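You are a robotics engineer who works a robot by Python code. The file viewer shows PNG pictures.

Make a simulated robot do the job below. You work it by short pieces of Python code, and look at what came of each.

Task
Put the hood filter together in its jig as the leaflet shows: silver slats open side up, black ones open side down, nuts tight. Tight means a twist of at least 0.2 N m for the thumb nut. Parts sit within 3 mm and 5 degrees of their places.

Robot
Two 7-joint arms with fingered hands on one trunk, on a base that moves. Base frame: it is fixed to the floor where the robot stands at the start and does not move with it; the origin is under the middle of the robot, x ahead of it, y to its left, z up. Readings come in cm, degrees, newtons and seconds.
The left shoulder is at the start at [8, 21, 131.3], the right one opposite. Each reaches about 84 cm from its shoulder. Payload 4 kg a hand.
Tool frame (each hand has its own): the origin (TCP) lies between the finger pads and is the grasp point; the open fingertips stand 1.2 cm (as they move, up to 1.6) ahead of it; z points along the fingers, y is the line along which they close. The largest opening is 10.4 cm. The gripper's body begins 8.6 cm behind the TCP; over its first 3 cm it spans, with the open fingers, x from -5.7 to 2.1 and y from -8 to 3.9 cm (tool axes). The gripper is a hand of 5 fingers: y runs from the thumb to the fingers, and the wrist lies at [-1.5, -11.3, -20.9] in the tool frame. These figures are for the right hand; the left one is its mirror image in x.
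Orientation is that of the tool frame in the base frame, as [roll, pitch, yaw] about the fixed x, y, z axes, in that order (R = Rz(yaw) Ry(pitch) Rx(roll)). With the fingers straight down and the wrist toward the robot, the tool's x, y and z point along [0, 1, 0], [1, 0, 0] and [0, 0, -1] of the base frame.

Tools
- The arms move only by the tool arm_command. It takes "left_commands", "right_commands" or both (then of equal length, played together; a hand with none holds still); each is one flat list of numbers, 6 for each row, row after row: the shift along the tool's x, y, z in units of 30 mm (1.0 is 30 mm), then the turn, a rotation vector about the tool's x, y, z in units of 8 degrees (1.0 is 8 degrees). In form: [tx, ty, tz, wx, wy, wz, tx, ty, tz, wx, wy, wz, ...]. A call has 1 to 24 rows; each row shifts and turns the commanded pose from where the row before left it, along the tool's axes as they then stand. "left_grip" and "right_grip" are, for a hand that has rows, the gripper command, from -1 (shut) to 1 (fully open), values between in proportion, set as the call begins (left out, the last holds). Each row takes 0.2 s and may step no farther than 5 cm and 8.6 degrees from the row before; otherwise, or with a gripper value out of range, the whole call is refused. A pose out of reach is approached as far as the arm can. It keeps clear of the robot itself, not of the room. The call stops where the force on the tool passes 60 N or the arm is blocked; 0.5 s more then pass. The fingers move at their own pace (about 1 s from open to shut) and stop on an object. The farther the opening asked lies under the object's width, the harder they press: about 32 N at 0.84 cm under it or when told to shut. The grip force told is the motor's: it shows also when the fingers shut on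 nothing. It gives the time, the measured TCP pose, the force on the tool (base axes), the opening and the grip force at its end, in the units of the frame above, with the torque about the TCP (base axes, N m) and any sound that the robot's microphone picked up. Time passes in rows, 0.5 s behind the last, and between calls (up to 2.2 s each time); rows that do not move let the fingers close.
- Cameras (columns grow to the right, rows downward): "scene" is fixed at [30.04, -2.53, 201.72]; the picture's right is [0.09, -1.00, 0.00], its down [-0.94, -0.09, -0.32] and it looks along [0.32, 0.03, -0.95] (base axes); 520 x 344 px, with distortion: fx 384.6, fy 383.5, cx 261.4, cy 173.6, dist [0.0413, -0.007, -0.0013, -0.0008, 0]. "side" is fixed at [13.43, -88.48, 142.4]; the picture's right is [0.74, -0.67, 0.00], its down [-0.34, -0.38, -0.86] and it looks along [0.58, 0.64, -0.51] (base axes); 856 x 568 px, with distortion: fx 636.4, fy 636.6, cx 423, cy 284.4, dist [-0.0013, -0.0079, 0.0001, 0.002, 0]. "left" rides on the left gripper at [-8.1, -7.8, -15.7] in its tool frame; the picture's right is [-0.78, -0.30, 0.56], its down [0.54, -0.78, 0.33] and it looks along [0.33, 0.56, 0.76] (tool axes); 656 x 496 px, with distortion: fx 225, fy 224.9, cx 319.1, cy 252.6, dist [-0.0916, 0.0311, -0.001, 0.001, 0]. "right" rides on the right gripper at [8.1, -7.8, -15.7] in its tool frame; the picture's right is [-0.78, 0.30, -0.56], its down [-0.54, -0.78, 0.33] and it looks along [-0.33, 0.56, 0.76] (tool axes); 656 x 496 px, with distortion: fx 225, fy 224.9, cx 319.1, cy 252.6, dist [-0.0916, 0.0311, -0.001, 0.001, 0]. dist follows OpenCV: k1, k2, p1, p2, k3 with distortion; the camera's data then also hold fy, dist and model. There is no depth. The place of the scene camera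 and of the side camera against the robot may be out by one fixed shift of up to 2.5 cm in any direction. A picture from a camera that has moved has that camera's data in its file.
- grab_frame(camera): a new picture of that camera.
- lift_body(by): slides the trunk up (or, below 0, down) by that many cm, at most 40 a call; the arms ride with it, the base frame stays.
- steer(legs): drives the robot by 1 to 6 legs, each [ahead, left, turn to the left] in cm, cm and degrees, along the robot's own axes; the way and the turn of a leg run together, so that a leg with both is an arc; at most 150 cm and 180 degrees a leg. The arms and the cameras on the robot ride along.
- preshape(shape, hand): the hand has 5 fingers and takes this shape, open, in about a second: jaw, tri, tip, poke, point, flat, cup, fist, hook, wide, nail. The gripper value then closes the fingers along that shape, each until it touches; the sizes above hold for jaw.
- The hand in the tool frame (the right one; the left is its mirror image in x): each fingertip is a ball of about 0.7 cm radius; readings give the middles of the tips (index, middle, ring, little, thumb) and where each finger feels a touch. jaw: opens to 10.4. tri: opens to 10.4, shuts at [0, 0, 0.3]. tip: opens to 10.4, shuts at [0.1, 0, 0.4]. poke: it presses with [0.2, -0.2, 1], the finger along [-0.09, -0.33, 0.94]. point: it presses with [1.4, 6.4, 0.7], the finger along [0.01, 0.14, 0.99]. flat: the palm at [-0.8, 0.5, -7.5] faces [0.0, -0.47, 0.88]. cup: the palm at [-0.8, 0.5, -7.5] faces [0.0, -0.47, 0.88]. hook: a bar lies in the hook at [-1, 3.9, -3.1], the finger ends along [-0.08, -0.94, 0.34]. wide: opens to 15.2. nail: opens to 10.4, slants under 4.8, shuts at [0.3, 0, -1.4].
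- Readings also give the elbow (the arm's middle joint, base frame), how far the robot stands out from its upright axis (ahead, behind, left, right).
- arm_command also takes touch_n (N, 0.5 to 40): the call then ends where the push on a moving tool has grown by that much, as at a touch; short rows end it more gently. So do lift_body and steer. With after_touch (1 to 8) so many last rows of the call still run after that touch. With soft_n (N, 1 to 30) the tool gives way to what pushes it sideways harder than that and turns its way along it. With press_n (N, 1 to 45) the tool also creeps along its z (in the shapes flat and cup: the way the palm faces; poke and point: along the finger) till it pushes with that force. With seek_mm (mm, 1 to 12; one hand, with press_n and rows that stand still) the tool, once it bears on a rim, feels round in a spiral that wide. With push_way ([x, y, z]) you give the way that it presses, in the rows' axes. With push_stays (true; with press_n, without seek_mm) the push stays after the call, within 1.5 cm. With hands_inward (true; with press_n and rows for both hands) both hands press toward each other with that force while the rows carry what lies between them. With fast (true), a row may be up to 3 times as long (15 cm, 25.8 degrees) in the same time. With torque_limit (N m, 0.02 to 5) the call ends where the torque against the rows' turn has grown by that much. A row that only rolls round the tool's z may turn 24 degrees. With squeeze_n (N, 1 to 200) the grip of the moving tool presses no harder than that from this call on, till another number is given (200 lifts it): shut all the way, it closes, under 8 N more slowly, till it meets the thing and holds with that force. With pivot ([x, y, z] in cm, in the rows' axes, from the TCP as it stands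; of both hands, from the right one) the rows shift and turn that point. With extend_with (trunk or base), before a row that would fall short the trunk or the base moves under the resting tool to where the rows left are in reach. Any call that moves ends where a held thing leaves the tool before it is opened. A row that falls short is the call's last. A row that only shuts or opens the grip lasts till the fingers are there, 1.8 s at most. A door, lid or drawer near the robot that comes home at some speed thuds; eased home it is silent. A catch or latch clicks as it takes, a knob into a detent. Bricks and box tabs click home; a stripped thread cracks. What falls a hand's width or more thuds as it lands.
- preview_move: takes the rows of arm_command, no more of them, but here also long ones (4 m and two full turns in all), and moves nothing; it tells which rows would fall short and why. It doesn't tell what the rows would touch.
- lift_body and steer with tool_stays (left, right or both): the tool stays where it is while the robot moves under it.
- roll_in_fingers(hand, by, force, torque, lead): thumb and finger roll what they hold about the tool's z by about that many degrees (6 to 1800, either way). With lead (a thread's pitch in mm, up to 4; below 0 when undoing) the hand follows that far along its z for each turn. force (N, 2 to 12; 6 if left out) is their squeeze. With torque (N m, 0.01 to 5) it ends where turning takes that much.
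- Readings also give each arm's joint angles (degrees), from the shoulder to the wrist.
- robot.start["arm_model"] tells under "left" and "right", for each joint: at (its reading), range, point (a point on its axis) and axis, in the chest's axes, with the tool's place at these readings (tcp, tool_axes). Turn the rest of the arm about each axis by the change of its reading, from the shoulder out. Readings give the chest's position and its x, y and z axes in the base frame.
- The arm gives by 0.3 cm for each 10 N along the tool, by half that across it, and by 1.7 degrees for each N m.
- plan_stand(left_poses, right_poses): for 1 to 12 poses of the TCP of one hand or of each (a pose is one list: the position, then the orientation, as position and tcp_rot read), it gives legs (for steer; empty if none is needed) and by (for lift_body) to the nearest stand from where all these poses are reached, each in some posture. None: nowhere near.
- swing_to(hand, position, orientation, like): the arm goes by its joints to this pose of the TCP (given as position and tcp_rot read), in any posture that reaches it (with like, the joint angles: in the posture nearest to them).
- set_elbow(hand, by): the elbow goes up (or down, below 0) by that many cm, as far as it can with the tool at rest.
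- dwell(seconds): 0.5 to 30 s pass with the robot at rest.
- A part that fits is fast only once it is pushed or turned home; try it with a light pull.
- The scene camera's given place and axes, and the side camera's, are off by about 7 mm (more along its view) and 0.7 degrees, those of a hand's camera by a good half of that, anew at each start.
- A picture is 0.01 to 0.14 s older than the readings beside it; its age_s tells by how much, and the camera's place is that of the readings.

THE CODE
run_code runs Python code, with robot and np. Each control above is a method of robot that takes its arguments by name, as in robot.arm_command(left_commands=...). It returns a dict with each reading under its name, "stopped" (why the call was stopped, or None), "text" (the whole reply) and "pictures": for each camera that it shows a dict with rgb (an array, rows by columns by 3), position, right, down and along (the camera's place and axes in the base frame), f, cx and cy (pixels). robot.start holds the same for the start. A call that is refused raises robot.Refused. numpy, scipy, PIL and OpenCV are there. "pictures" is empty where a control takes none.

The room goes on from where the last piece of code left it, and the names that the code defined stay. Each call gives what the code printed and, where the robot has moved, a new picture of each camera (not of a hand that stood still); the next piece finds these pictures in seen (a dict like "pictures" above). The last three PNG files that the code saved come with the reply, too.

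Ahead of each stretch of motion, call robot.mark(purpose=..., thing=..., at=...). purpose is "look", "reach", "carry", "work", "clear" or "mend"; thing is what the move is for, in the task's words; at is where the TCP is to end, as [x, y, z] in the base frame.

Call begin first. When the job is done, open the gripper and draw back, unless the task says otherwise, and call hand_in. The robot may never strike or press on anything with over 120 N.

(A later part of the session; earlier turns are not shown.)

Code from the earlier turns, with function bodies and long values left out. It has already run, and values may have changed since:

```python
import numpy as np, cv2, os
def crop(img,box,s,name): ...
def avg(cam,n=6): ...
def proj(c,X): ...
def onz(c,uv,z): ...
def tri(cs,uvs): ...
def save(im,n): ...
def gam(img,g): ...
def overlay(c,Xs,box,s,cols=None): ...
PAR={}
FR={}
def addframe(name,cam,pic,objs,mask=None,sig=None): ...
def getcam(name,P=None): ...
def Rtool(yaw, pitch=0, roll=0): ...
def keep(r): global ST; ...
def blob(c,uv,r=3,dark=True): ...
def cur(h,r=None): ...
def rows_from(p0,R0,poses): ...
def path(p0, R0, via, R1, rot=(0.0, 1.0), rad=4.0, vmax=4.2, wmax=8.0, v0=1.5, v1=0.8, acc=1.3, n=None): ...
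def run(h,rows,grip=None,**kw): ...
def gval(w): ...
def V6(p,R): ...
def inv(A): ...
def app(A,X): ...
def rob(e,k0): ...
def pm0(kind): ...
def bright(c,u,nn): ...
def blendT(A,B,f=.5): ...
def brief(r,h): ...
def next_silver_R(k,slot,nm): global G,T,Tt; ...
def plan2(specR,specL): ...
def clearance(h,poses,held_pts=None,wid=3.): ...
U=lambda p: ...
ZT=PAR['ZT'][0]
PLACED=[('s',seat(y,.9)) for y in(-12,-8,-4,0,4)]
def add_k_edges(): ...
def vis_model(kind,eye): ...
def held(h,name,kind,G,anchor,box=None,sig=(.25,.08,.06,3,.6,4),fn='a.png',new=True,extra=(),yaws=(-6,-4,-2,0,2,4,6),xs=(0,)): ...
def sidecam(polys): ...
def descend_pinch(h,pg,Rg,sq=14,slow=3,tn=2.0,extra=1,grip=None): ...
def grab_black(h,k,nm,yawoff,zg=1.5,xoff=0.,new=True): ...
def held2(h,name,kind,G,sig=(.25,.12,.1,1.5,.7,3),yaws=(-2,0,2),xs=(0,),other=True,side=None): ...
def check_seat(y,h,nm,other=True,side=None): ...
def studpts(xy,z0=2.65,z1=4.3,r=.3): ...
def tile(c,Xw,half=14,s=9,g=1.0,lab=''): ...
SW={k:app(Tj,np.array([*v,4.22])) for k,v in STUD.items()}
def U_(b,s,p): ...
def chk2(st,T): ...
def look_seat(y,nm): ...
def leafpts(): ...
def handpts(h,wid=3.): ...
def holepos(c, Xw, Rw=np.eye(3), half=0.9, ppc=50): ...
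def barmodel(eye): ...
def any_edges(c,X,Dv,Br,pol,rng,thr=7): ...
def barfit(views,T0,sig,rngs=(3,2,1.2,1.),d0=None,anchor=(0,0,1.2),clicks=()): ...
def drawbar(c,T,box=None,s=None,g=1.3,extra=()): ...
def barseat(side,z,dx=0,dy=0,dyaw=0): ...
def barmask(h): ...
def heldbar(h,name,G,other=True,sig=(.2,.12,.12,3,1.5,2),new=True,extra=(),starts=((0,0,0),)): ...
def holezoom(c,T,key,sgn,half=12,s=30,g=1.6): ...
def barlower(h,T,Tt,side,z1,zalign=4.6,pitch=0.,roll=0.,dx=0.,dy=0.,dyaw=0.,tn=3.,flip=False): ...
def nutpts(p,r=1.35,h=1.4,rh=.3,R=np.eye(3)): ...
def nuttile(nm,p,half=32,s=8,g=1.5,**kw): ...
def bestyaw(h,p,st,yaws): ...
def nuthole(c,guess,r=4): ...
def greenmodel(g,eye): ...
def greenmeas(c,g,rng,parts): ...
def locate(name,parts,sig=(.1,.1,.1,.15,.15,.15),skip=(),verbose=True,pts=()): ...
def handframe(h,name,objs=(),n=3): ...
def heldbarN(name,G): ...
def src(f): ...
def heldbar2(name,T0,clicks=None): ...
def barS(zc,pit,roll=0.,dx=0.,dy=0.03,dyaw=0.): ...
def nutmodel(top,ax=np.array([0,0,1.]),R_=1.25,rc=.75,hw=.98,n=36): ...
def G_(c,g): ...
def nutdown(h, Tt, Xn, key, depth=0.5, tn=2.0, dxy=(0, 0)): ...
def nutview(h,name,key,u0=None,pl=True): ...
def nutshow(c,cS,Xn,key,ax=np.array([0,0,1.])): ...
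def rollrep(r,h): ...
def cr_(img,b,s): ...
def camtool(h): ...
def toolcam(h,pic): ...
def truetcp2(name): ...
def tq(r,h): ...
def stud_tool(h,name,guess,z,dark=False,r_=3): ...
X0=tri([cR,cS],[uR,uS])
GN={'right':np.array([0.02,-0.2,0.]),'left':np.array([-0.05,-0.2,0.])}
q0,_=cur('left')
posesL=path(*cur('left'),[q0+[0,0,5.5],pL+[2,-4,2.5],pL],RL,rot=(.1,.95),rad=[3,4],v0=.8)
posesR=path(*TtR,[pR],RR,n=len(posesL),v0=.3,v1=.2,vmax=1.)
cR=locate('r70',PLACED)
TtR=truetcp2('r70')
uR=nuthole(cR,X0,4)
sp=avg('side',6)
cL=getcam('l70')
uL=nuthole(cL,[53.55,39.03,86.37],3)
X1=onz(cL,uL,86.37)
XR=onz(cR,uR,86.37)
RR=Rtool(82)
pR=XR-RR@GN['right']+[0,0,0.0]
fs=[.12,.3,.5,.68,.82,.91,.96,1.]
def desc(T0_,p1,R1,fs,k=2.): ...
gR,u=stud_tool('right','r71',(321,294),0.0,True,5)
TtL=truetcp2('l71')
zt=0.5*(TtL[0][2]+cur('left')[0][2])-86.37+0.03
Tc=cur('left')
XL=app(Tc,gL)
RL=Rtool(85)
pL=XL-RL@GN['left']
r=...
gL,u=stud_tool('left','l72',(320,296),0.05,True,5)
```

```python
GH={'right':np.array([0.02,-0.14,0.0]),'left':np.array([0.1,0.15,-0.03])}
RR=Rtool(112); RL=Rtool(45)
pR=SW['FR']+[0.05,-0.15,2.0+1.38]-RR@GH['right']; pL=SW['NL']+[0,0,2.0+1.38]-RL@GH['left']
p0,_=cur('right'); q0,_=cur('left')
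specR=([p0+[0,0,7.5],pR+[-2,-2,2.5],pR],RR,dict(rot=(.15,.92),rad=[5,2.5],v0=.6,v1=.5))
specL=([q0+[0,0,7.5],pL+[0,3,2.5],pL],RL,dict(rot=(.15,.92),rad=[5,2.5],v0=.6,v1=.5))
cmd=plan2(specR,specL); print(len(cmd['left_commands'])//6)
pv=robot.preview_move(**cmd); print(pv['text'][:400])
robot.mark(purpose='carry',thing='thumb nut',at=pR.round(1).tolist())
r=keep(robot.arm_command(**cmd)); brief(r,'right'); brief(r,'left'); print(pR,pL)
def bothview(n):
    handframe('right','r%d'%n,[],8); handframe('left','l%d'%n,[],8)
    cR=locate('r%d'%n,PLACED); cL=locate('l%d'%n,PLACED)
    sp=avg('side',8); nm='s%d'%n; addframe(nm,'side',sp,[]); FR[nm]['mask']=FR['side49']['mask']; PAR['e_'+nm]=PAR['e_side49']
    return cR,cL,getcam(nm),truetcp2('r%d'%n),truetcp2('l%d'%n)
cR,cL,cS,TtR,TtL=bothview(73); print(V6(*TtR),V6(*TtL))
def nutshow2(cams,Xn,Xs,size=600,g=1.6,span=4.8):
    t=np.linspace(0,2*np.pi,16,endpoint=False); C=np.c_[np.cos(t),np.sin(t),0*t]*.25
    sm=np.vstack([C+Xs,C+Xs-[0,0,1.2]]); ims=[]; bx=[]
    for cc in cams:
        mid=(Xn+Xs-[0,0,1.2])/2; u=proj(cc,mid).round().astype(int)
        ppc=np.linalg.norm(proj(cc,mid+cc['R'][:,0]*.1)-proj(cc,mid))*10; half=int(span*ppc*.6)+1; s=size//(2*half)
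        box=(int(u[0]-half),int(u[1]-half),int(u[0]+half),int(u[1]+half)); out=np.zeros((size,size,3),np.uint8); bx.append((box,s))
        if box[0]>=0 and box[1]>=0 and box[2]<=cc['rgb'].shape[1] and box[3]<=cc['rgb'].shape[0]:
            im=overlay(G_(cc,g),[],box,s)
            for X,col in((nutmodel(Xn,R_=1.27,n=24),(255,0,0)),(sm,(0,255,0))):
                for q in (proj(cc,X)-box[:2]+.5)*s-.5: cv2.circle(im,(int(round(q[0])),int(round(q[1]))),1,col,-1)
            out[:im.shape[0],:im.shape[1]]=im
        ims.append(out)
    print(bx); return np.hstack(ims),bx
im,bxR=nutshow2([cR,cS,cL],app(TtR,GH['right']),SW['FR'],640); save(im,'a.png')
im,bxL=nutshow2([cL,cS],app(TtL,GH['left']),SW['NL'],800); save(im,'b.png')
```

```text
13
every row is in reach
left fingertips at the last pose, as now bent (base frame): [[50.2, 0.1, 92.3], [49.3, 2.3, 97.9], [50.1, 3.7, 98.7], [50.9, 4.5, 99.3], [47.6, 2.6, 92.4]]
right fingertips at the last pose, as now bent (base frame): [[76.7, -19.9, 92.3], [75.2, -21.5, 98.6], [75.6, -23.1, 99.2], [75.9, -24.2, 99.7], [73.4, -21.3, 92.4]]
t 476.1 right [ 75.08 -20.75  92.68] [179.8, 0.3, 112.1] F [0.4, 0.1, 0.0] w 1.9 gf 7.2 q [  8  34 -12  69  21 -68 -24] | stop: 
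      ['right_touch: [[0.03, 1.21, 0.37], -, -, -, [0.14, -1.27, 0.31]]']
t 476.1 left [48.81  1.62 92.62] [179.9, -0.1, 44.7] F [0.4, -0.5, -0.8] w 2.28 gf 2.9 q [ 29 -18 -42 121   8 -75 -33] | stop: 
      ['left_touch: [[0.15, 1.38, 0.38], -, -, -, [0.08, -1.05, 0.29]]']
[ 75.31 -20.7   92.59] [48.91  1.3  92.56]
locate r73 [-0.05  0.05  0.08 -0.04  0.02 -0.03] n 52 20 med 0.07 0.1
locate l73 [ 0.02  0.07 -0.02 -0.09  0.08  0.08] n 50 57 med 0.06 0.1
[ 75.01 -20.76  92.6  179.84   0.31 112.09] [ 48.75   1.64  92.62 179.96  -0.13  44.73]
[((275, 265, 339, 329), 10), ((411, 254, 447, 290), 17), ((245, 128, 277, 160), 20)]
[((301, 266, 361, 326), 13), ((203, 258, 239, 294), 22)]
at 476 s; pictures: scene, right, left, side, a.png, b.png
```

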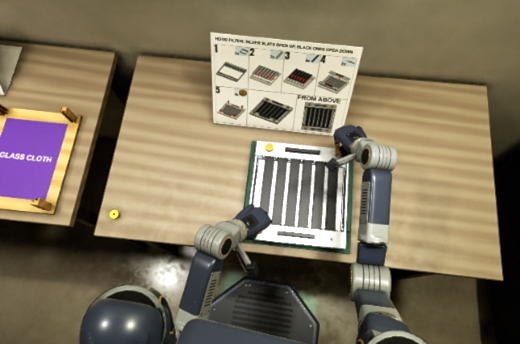

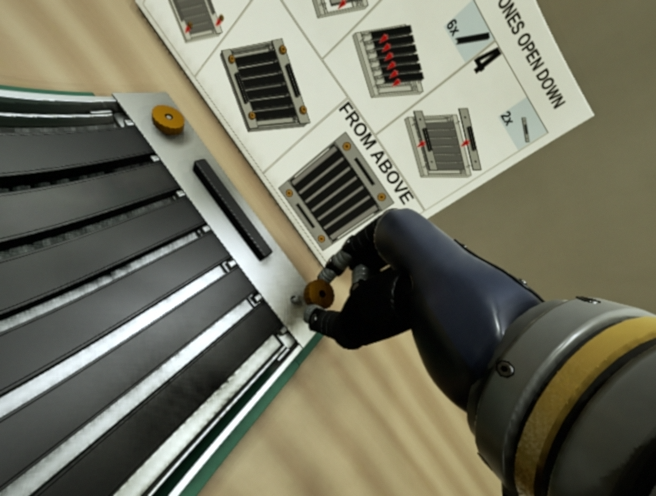

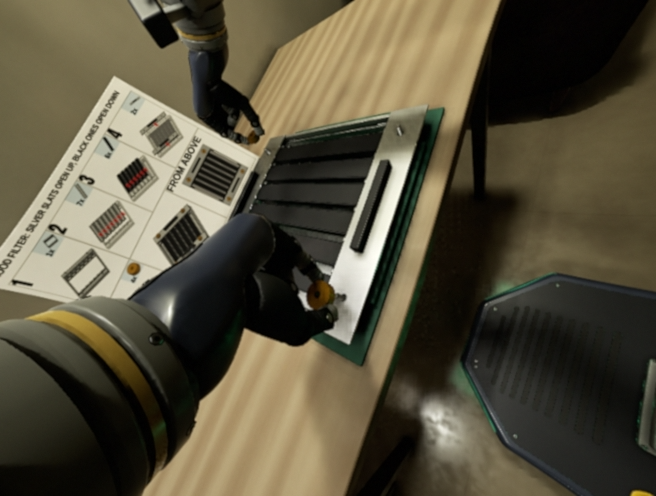

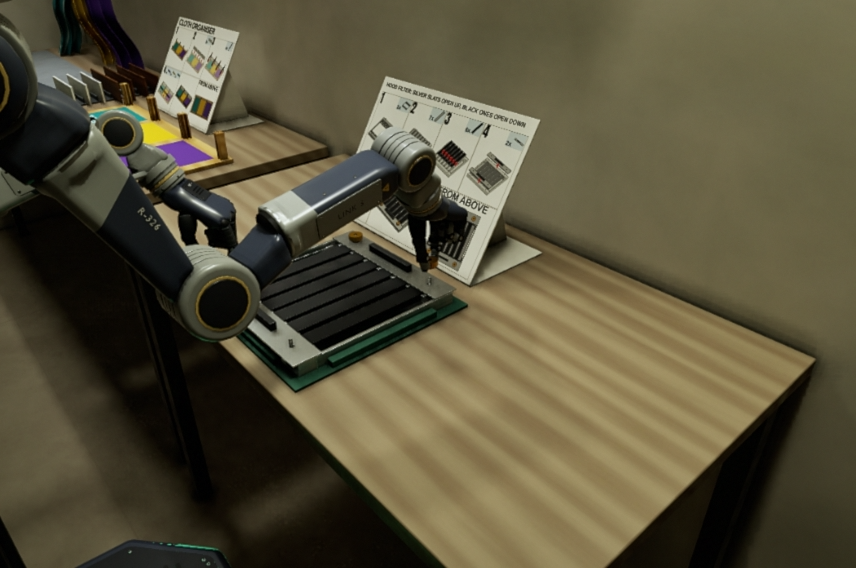

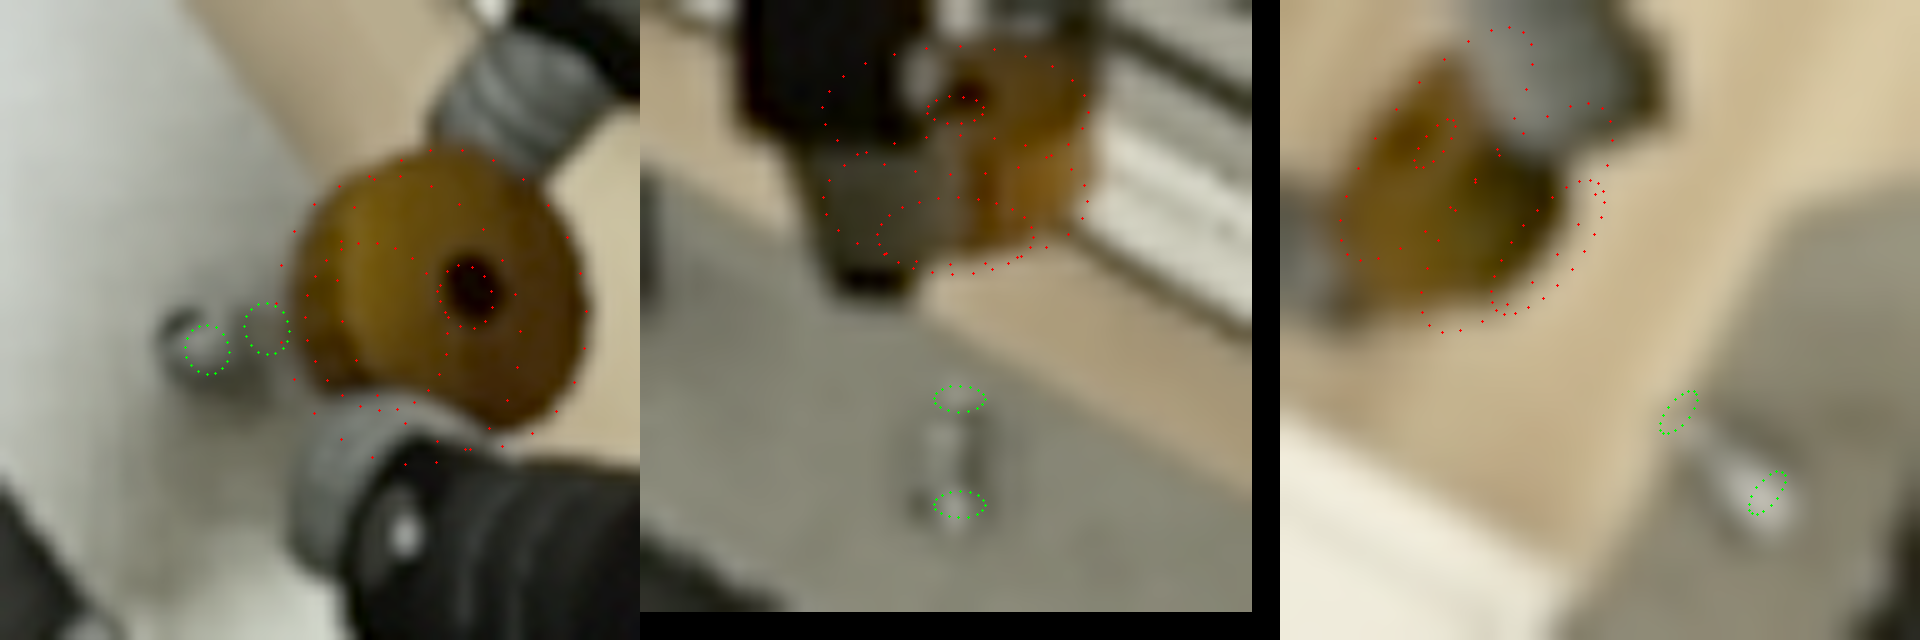

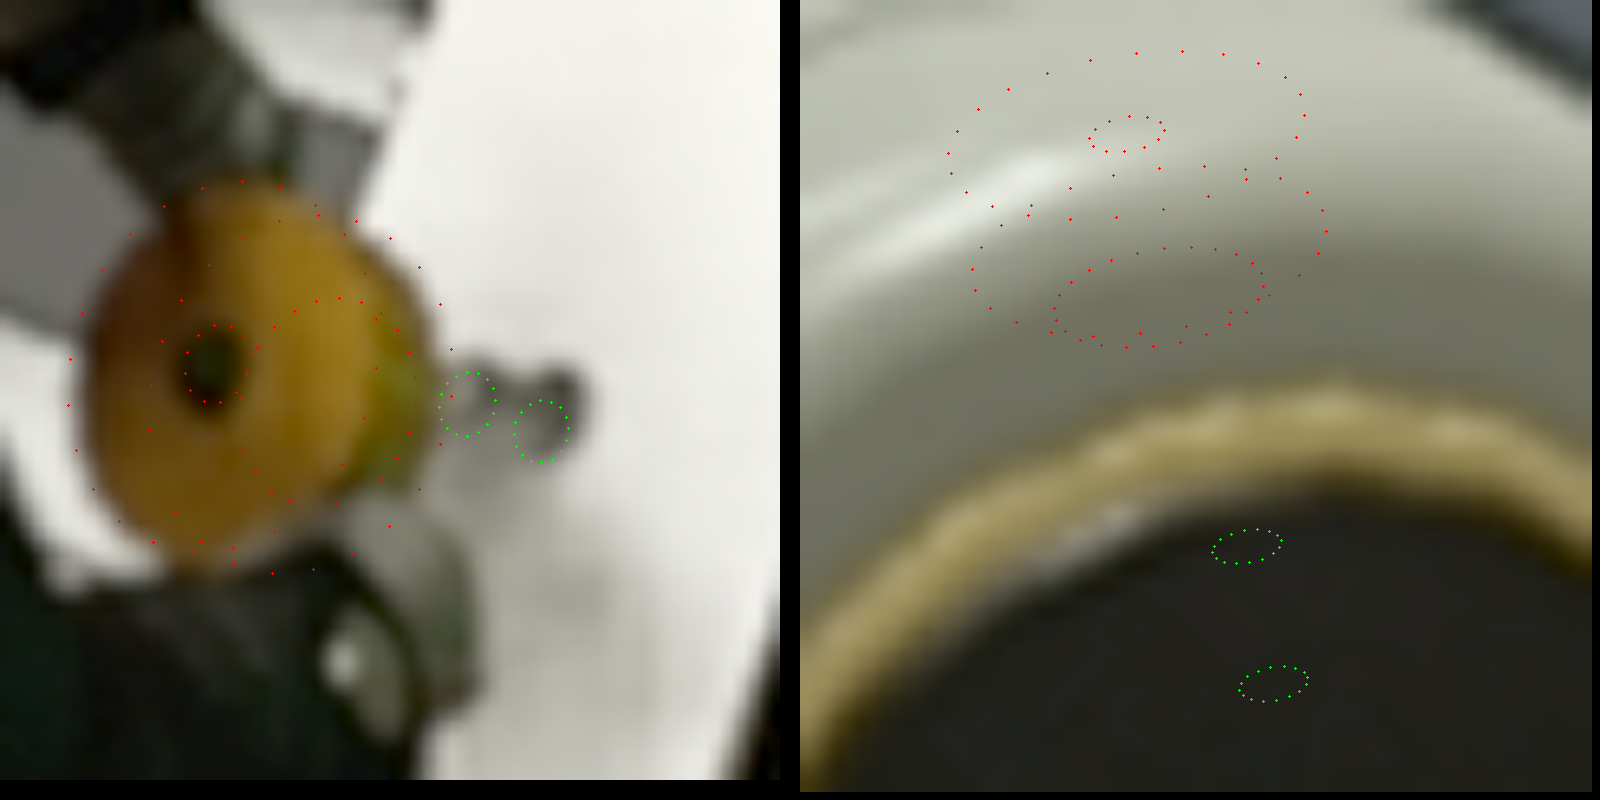

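```python
uR=blob(cR,U_(bxR[0][0],10,(470,288)),5); uS=U_(bxR[1][0],17,(965-640,96))
Xn=tri([cR,cS],[uR,uS]); print(uR,Xn,Xn-SW['FR'],app(inv(TtR),Xn),proj(cR,Xn)-uR,proj(cS,Xn)-uS)
im,b_=nutshow2([cR,cS,cL],Xn,SW['FR'],640); save(im,'a.png')
crop(gam(cR['rgb'],1.2),(285,285,315,315),30,'b.png')
crop(gam(cS['rgb'],1.2),(418,270,442,294),36,'c.png')
print(proj(cR,SW['FR']),proj(cR,SW['FR']-[0,0,1.2]),proj(cS,SW['FR']),proj(cS,SW['FR']-[0,0,1.2]))
```

```text
[322.09 293.59] [ 74.96 -20.81  92.69] [-0.16 -0.23  3.49] [-0.02 -0.06 -0.09] [ 0.37 -0.16] [-0.15  0.14]
[((276, 265, 340, 329), 10), ((411, 253, 447, 289), 17), ((245, 128, 277, 160), 20)]
[301.22 297.4 ] [295.25 299.49] [429.3  276.98] [429.31 283.19]
at 476 s; pictures: a.png, b.png, c.png
```

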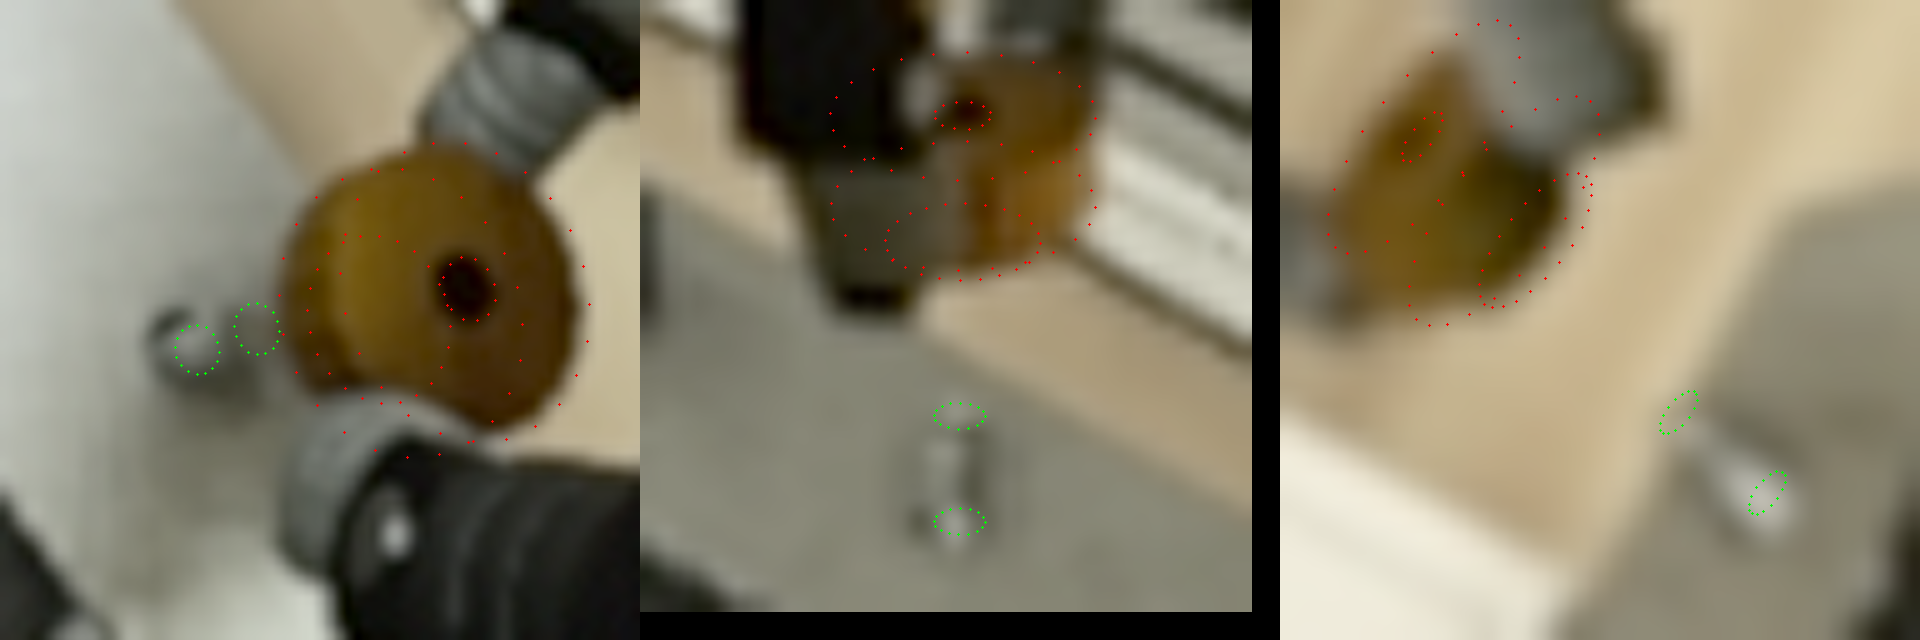

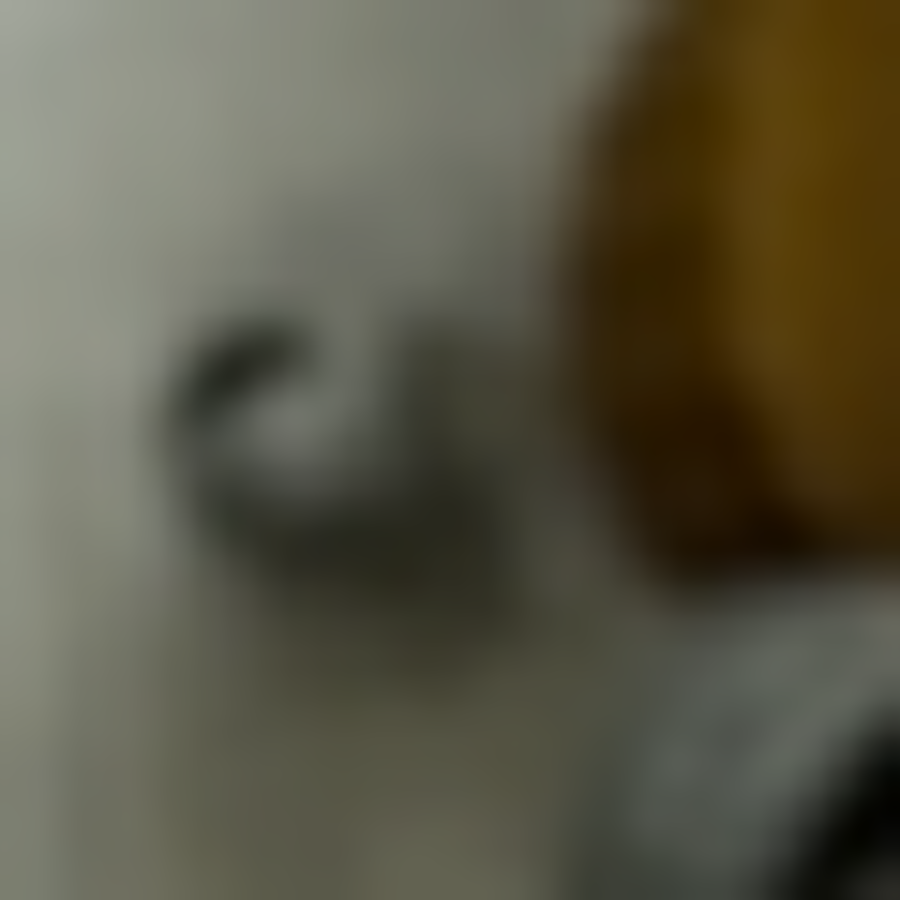

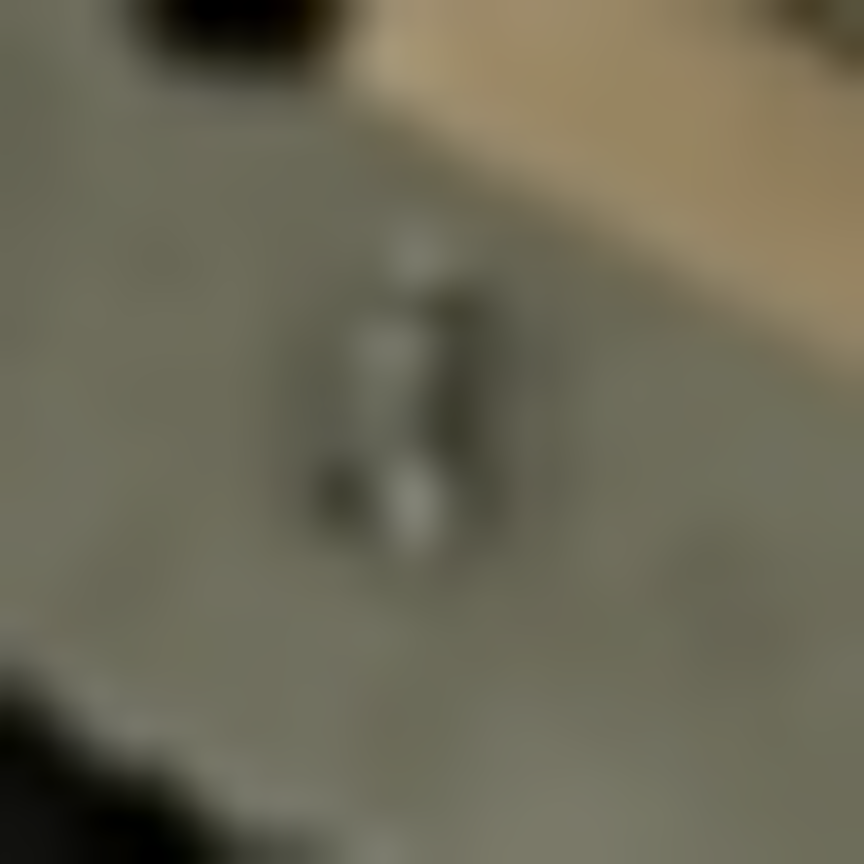

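```python
def nutdown2(h,Tt,Xn,Xs,tn=2.5,zend=0.3,grip=None,**kw):
    Gl=app(inv(Tt),Xn); R1=Rtool(V6(*Tt)[5]); zs=[]; z=Xn[2]-Xs[2]; k=0
    while z>zend+1e-6:
        z-=(0.25 if k==0 else 0.4) if z>2.2 else (0.2 if z>0.95 else 0.1); zs.append(z); k+=1
    poses=[]
    for i,z in enumerate(zs):
        f=min(1,(i+1)/3); R=blendT(Tt,(Tt[0],R1),f)[1]; X=np.r_[Xn[:2]+(Xs[:2]-Xn[:2])*f,Xs[2]+z]; poses.append((X-R@Gl,R))
    robot.mark(purpose='carry',thing='thumb nut',at=poses[-1][0].round(1).tolist())
    pb=cur(h)[0]; r=run(h,rows_from(Tt[0],Tt[1],poses),grip,touch_n=tn,**kw); print('moved',cur(h)[0]-pb,'rows',len(poses)); return r
Gl=app(inv(TtR),Xn); Xs=SW['FR']+[-0.04,0.02,0]
r=nutdown2('right',TtR,Xn,Xs)
cR,cL,cS,TtR,TtL=bothview(74); Xg=app(TtR,Gl); print(V6(*TtR),Xg-Xs)
im,bxR=nutshow2([cR,cS,cL],Xg,Xs,640); save(im,'a.png')
```

```text
t 479.7 right [ 75.31 -20.53  89.71] [179.8, 0.3, 112.1] F [-1.2, 0.0, -0.2] w 1.68 gf 7.3 q [  7  34 -12  65  22 -63 -26] | stop: stopped in row 15 (right hand): the force on the tool changed by as much as was asked; the commanded pose now 
      ['right_touch: [[0.12, 1.17, 0.36], -, -, -, [0.17, -1.44, 0.29]]']
moved [ 0.23  0.22 -2.97] rows 16
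locate r74 [ 0.04  0.04 -0.    0.03 -0.02  0.02] n 44 16 med 0.08 0.93
locate l74 [ 0.01  0.06 -0.02 -0.09  0.07  0.07] n 48 57 med 0.07 0.12
[ 75.2  -20.58  89.68 179.86   0.36 112.09] [ 0.06 -0.07  0.57]
[((282, 261, 350, 329), 9), ((411, 261, 447, 297), 17), ((251, 134, 281, 164), 21)]
at 480 s; pictures: scene, right, side, a.png
```

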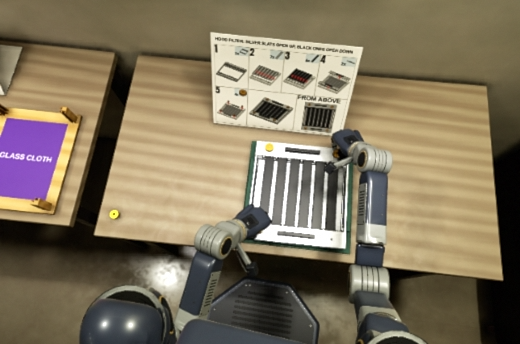

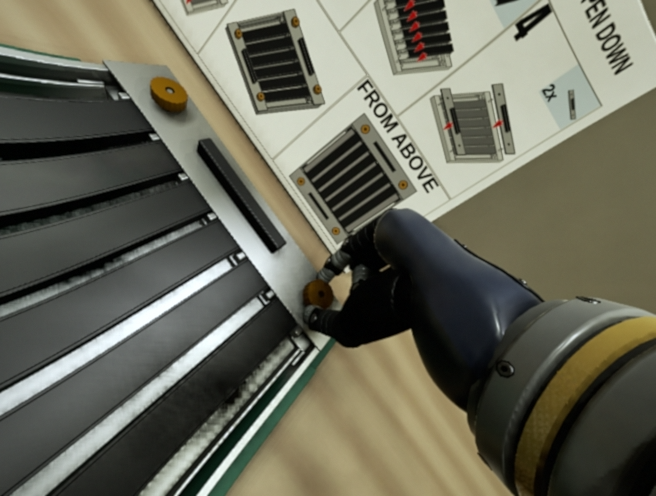

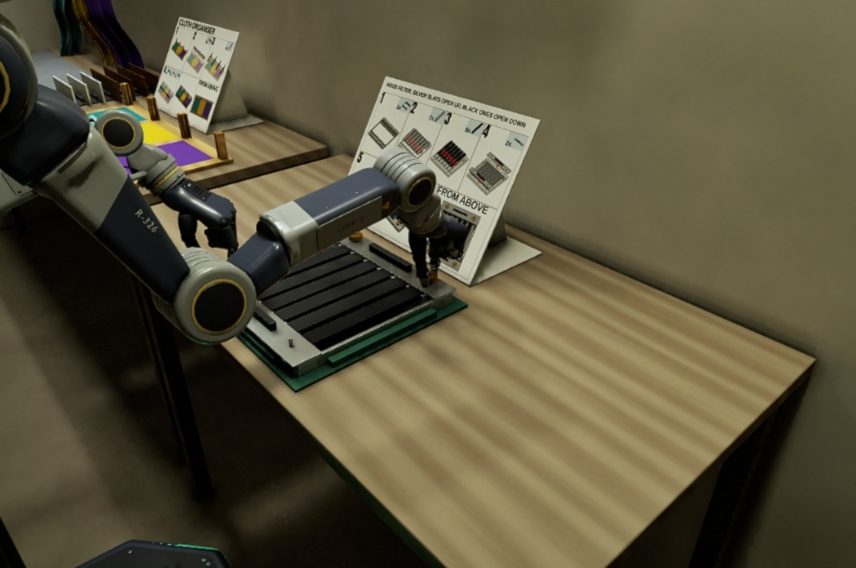

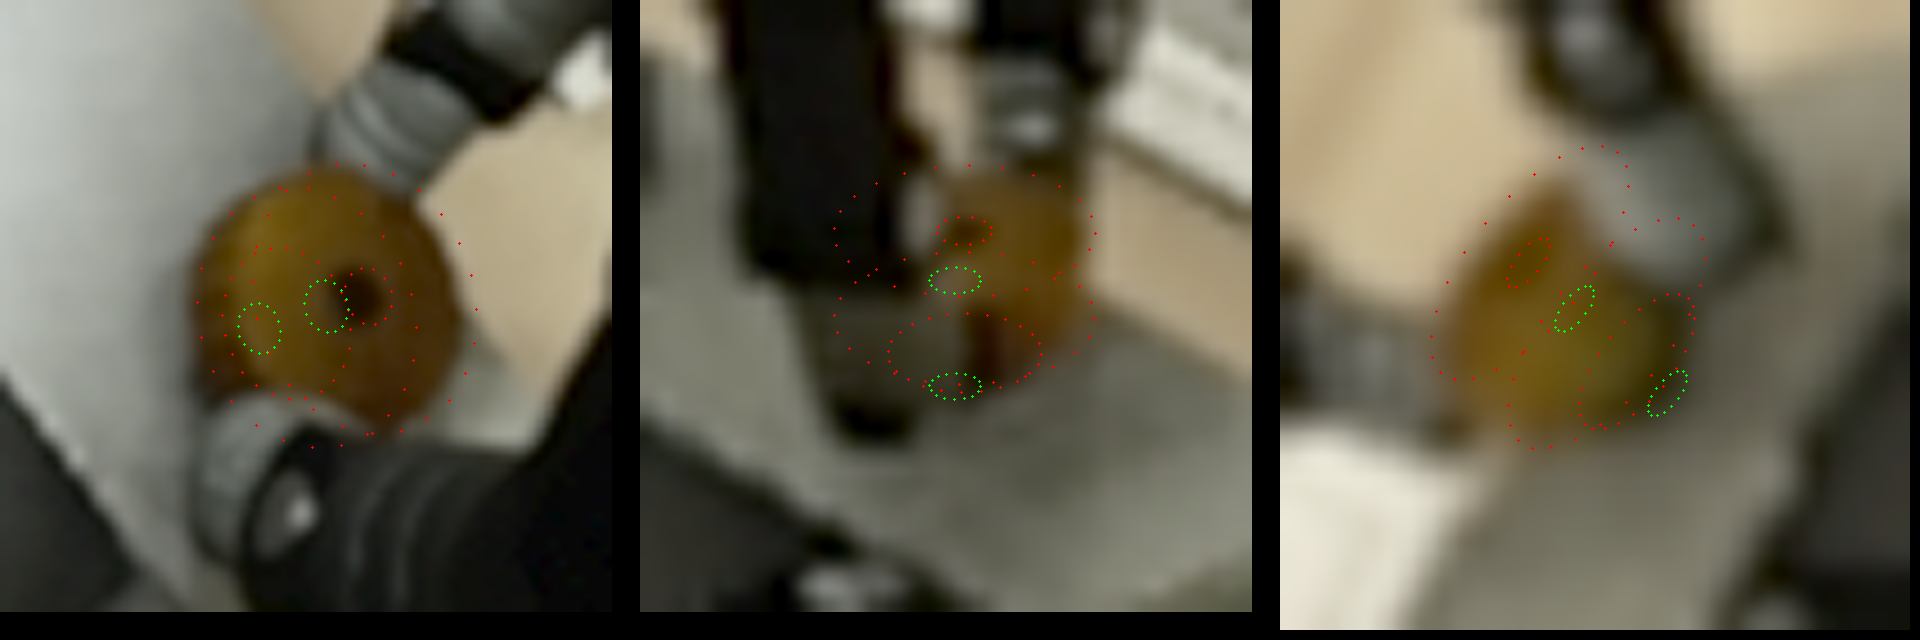

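```python
robot.mark(purpose='work',thing='thumb nut',at=[75.2,-20.6,89.4])
r=keep(robot.roll_in_fingers(hand='right',by=1400,force=6,lead=0.9)); rollrep(r,'right'); print(r['stopped'], r.get('right_touch'), r.get('right_mean force'))
cR,cL,cS,TtR,TtL=bothview(75); print(V6(*TtR))
im,bxR=nutshow2([cR,cS,cL],Xs+[0,0,.05],Xs,640); save(im,'a.png')
```

```text
['t: 563.9', 'fingers rolled: 1273.0', 'strokes: 30'] [75.32, -19.79, 88.9] [179.7, -0.2, 77.1] [-0.4, -1.1, 6.5] [0.01, 0.17, 0.06] 3.33
None [[-0.31, 2.13, 1.01], None, None, None, [0.13, -2.67, 0.99]] [0.96, 0.99, 6.78]
locate r75 [-0.02  0.04  0.08 -0.02 -0.01 -0.03] n 28 0 med 0.11 None
locate l75 [ 0.02  0.06 -0.02 -0.12  0.1   0.06] n 48 56 med 0.14 0.11
[ 75.36 -19.73  88.89 179.67  -0.06  77.05]
[((294, 265, 362, 333), 9), ((411, 262, 447, 298), 17), ((252, 135, 282, 165), 21)]
at 564 s; pictures: scene, right, left, side, a.png
```

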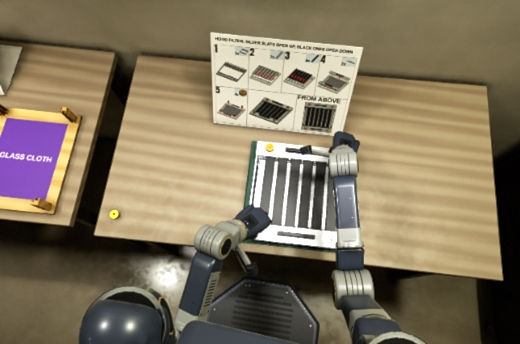

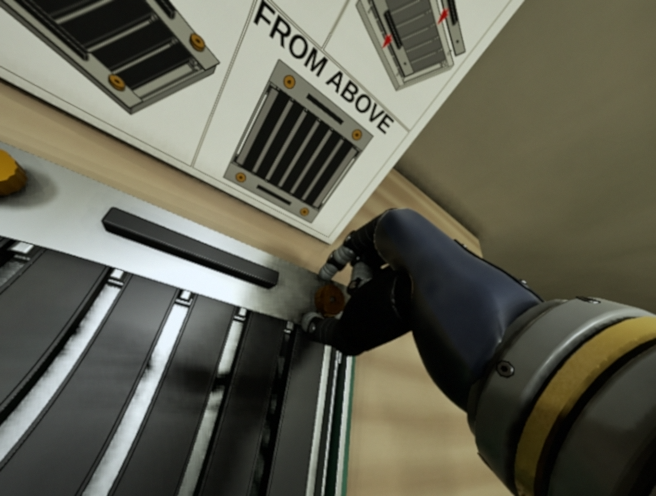

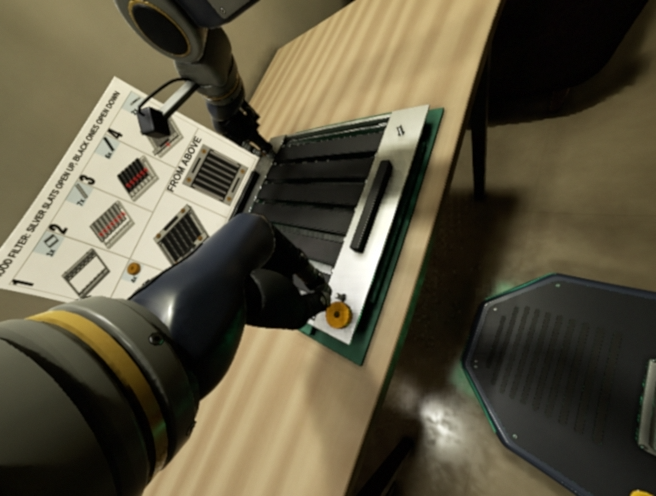

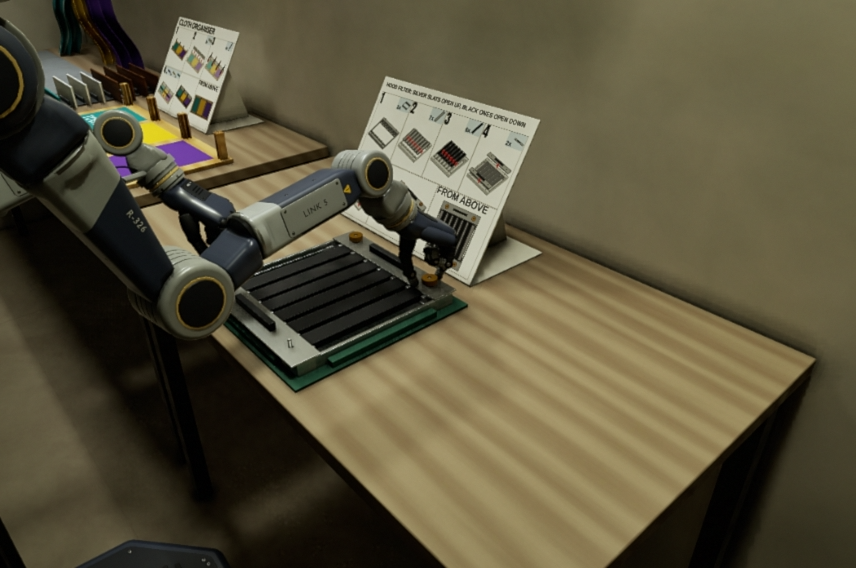

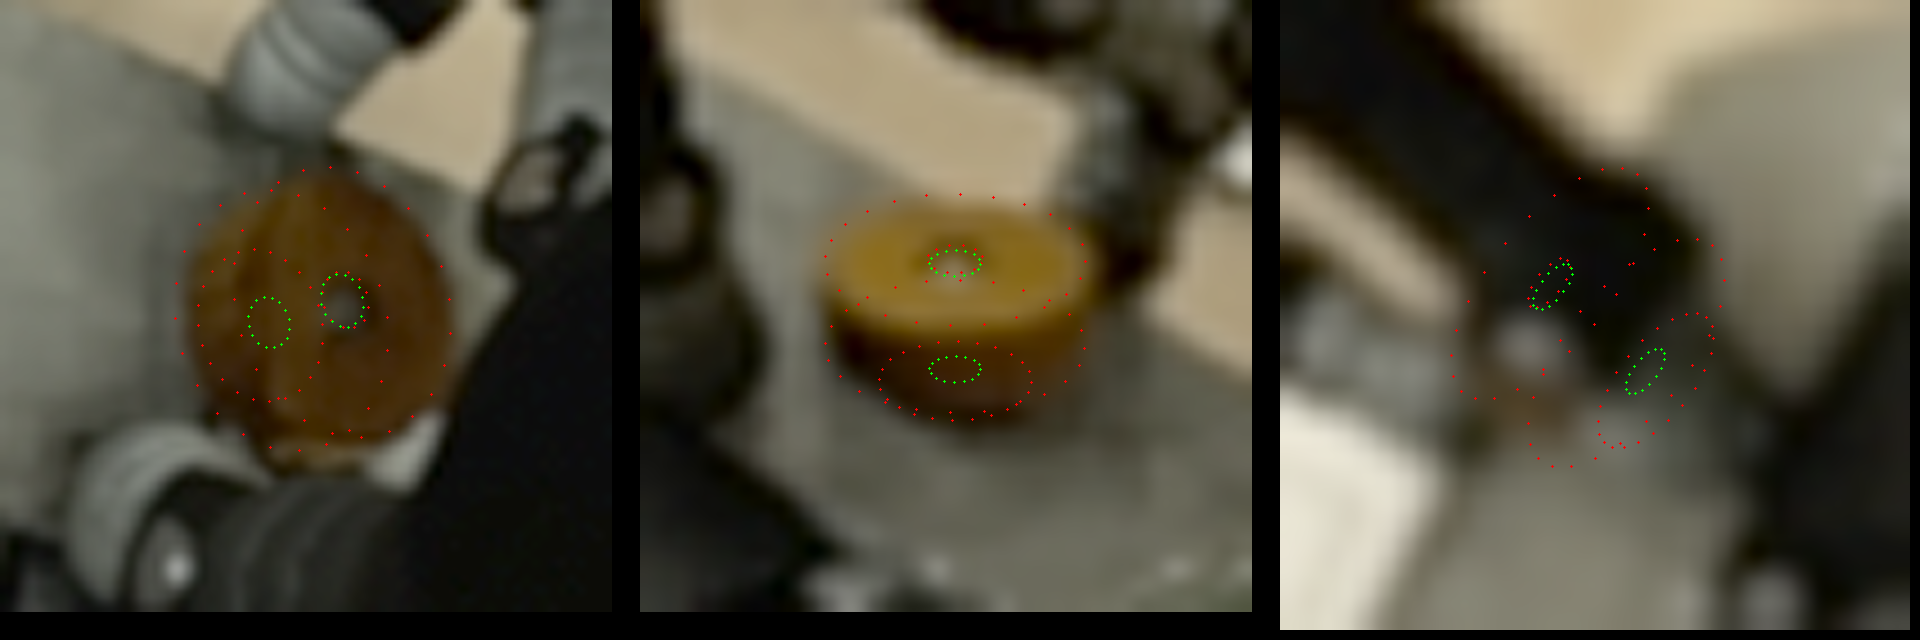

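```python
print(r['text'])
crop(gam(cL['rgb'],1.2),(290,265,380,355),12,'a.png')
sc_=avg('scene',8); crop(gam(sc_['rgb'],1.0),(225,195,290,260),14,'b.png')
```

```text
t: 563.9
left_position: [48.76, 1.63, 92.65]
left_tcp_rot: [179.9, -0.1, 44.7]
left_wrist_force: [0.9, 0.4, -0.3]
left_mean force: [-0.03, 0.04, 0.06]
left_wrist_torque: [0.0, -0.01, -0.02]
left_grip_width: 0.0
left_gripper_force: 6.9
left_shape: tip
left_fingertips: [[-0.31, 0.3, 0.37], [0.83, -0.27, -5.82], [2.46, -0.47, -6.56], [3.59, -0.5, -6.97], [0.16, -0.31, 0.16]]
left_joint angles: [29.3, -17.6, -42.2, 120.7, 7.6, -75.4, -32.7]
left_elbow: [14.05, 16.32, 102.9]
right_position: [75.32, -19.79, 88.9]
right_tcp_rot: [179.7, -0.2, 77.1]
right_wrist_force: [-0.4, -1.1, 6.5]
right_mean force: [0.96, 0.99, 6.78]
right_wrist_torque: [0.01, 0.17, 0.06]
right_grip_width: 3.33
right_gripper_force: 5.5
right_shape: tip
right_fingertips: [[-0.02, 2.15, 0.43], [-0.91, -0.2, -5.55], [-2.49, -0.61, -6.16], [-3.6, -0.68, -6.81], [-0.07, -2.48, 0.37]]
right_touch: [[-0.31, 2.13, 1.01], -, -, -, [0.13, -2.67, 0.99]]
right_joint angles: [-5.6, 30.4, -5.9, 66.9, -10.3, -62.1, 22.3]
right_elbow: [34.35, -22.33, 104.5]
trunk travel left (down, up): [-68.6, 15.4]
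robot x, y, heading: [14.7, -0.99, -4.2]
stands out: [66.9, 27.0, 29.8, 28.1]
chest position: [14.71, -0.83, 131.07]
chest axes: [[0.9972, -0.0745, -0.0009], [0.0745, 0.9972, 0.0001], [0.0009, -0.0002, 1.0]]
fingers rolled: 1273.0
strokes: 30
at 564 s; pictures: a.png, b.png
```

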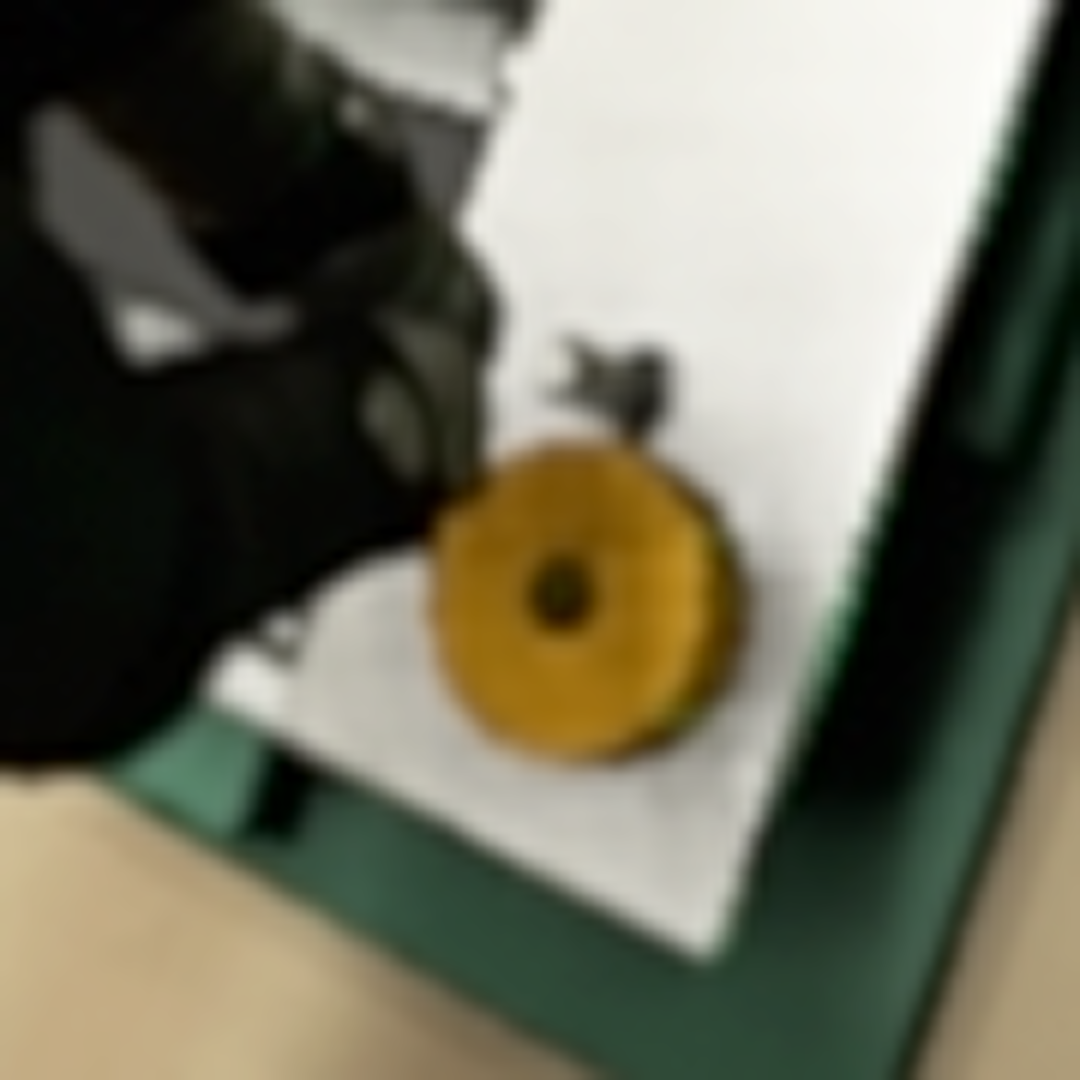

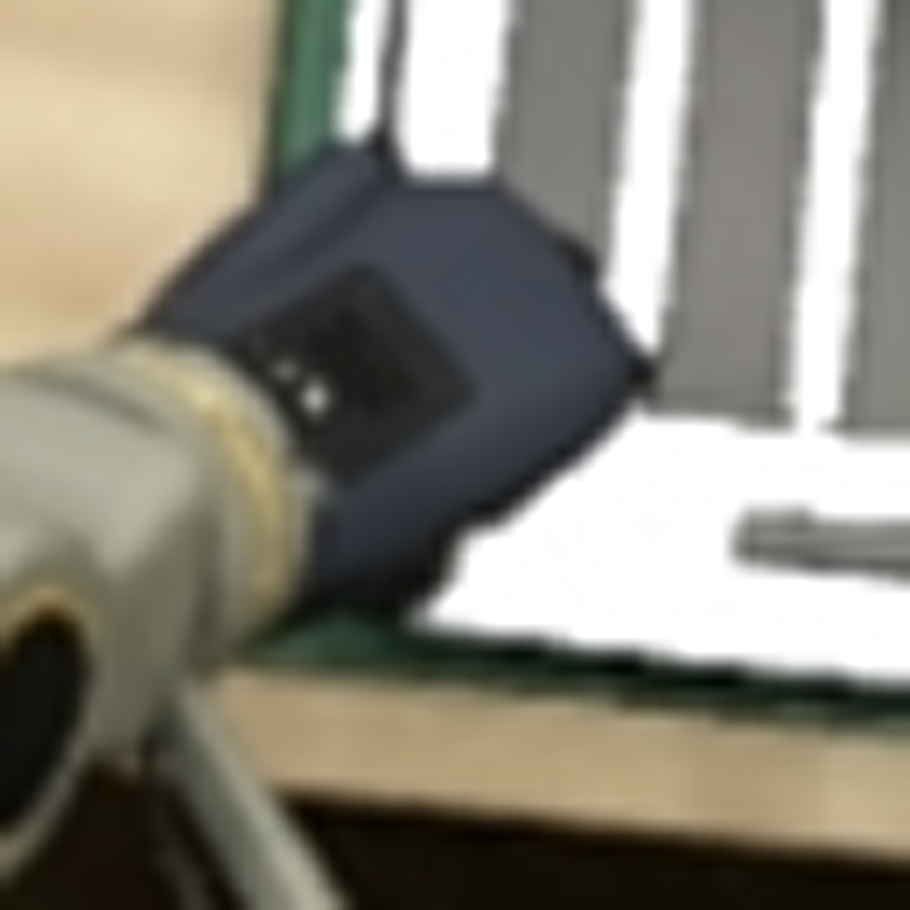

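```python
g,u=stud_tool('right','r75',(331.6,298.3),-0.33,False,3); print(g,u)
Tc=(TtR[0].copy(),TtR[1]); Xn=app(Tc,g); print(Xn)
R1=Rtool(104); p1=Xn-R1@np.array([-0.22,-0.15,0.]); p1[2]=89.32
Tcmd=(Tc[0]-[0,0,0.2],Tc[1])
poses=[(Tcmd[0]+[0,0,0.45],Tc[1])]
for f in(.2,.45,.7,.9,1.): 
    p,R=blendT((np.r_[Tc[0][:2],p1[2]],Tc[1]),(p1,R1),f); fx=min(1,1.6*f); p[:2]=Tc[0][:2]+(p1-Tc[0])[:2]*fx; poses.append((p,R))
robot.mark(purpose='reach',thing='thumb nut',at=p1.round(1).tolist())
r=run('right',rows_from(*Tcmd,poses),gval(3.9)); print(p1,r['right_fingertips'])
cR,cL,cS,TtR,TtL=bothview(76); print(V6(*TtR))
zt=0.5*(TtR[0][2]+cur('right')[0][2])-89.24
g,u=stud_tool('right','r76',proj(toolcam('right',FR['r76']['pic']),np.array([-0.22,-0.15,zt])),zt,False,3); print(g,u)
im,bxR=nutshow2([cR,cS,cL],Xs+[0,0,.05],Xs,640); save(im,'a.png')
```

```text
[-0.74 -0.28 -0.33] [329.87 299.17]
[ 74.93 -20.39  89.22]
t 565.8 right [ 75.22 -20.2   89.68] [179.9, 0.3, 104.0] F [-0.4, -0.4, 0.0] w 4.05 gf 0.1 q [  3  32  -7  67  13 -62 -16] | stop: 
[ 75.02 -20.14  89.32] [[0.02, 2.58, 0.46], [-0.92, -0.46, -4.91], [-2.47, -0.7, -5.59], [-3.53, -0.83, -6.22], [0.01, -2.69, 0.23]]
locate r76 [-0.03  0.01  0.04  0.04 -0.09 -0.01] n 37 14 med 0.2 0.91
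locate l76 [ 0.02  0.07 -0.01 -0.13  0.1   0.06] n 48 55 med 0.13 0.11
[  75.01  -20.13   89.47 -179.99    0.13  103.95]
[-0.46 -0.21  0.33] [323.07 298.29]
[((287, 264, 353, 330), 9), ((411, 262, 447, 298), 17), ((252, 135, 282, 165), 21)]
at 566 s; pictures: scene, right, side, a.png
```

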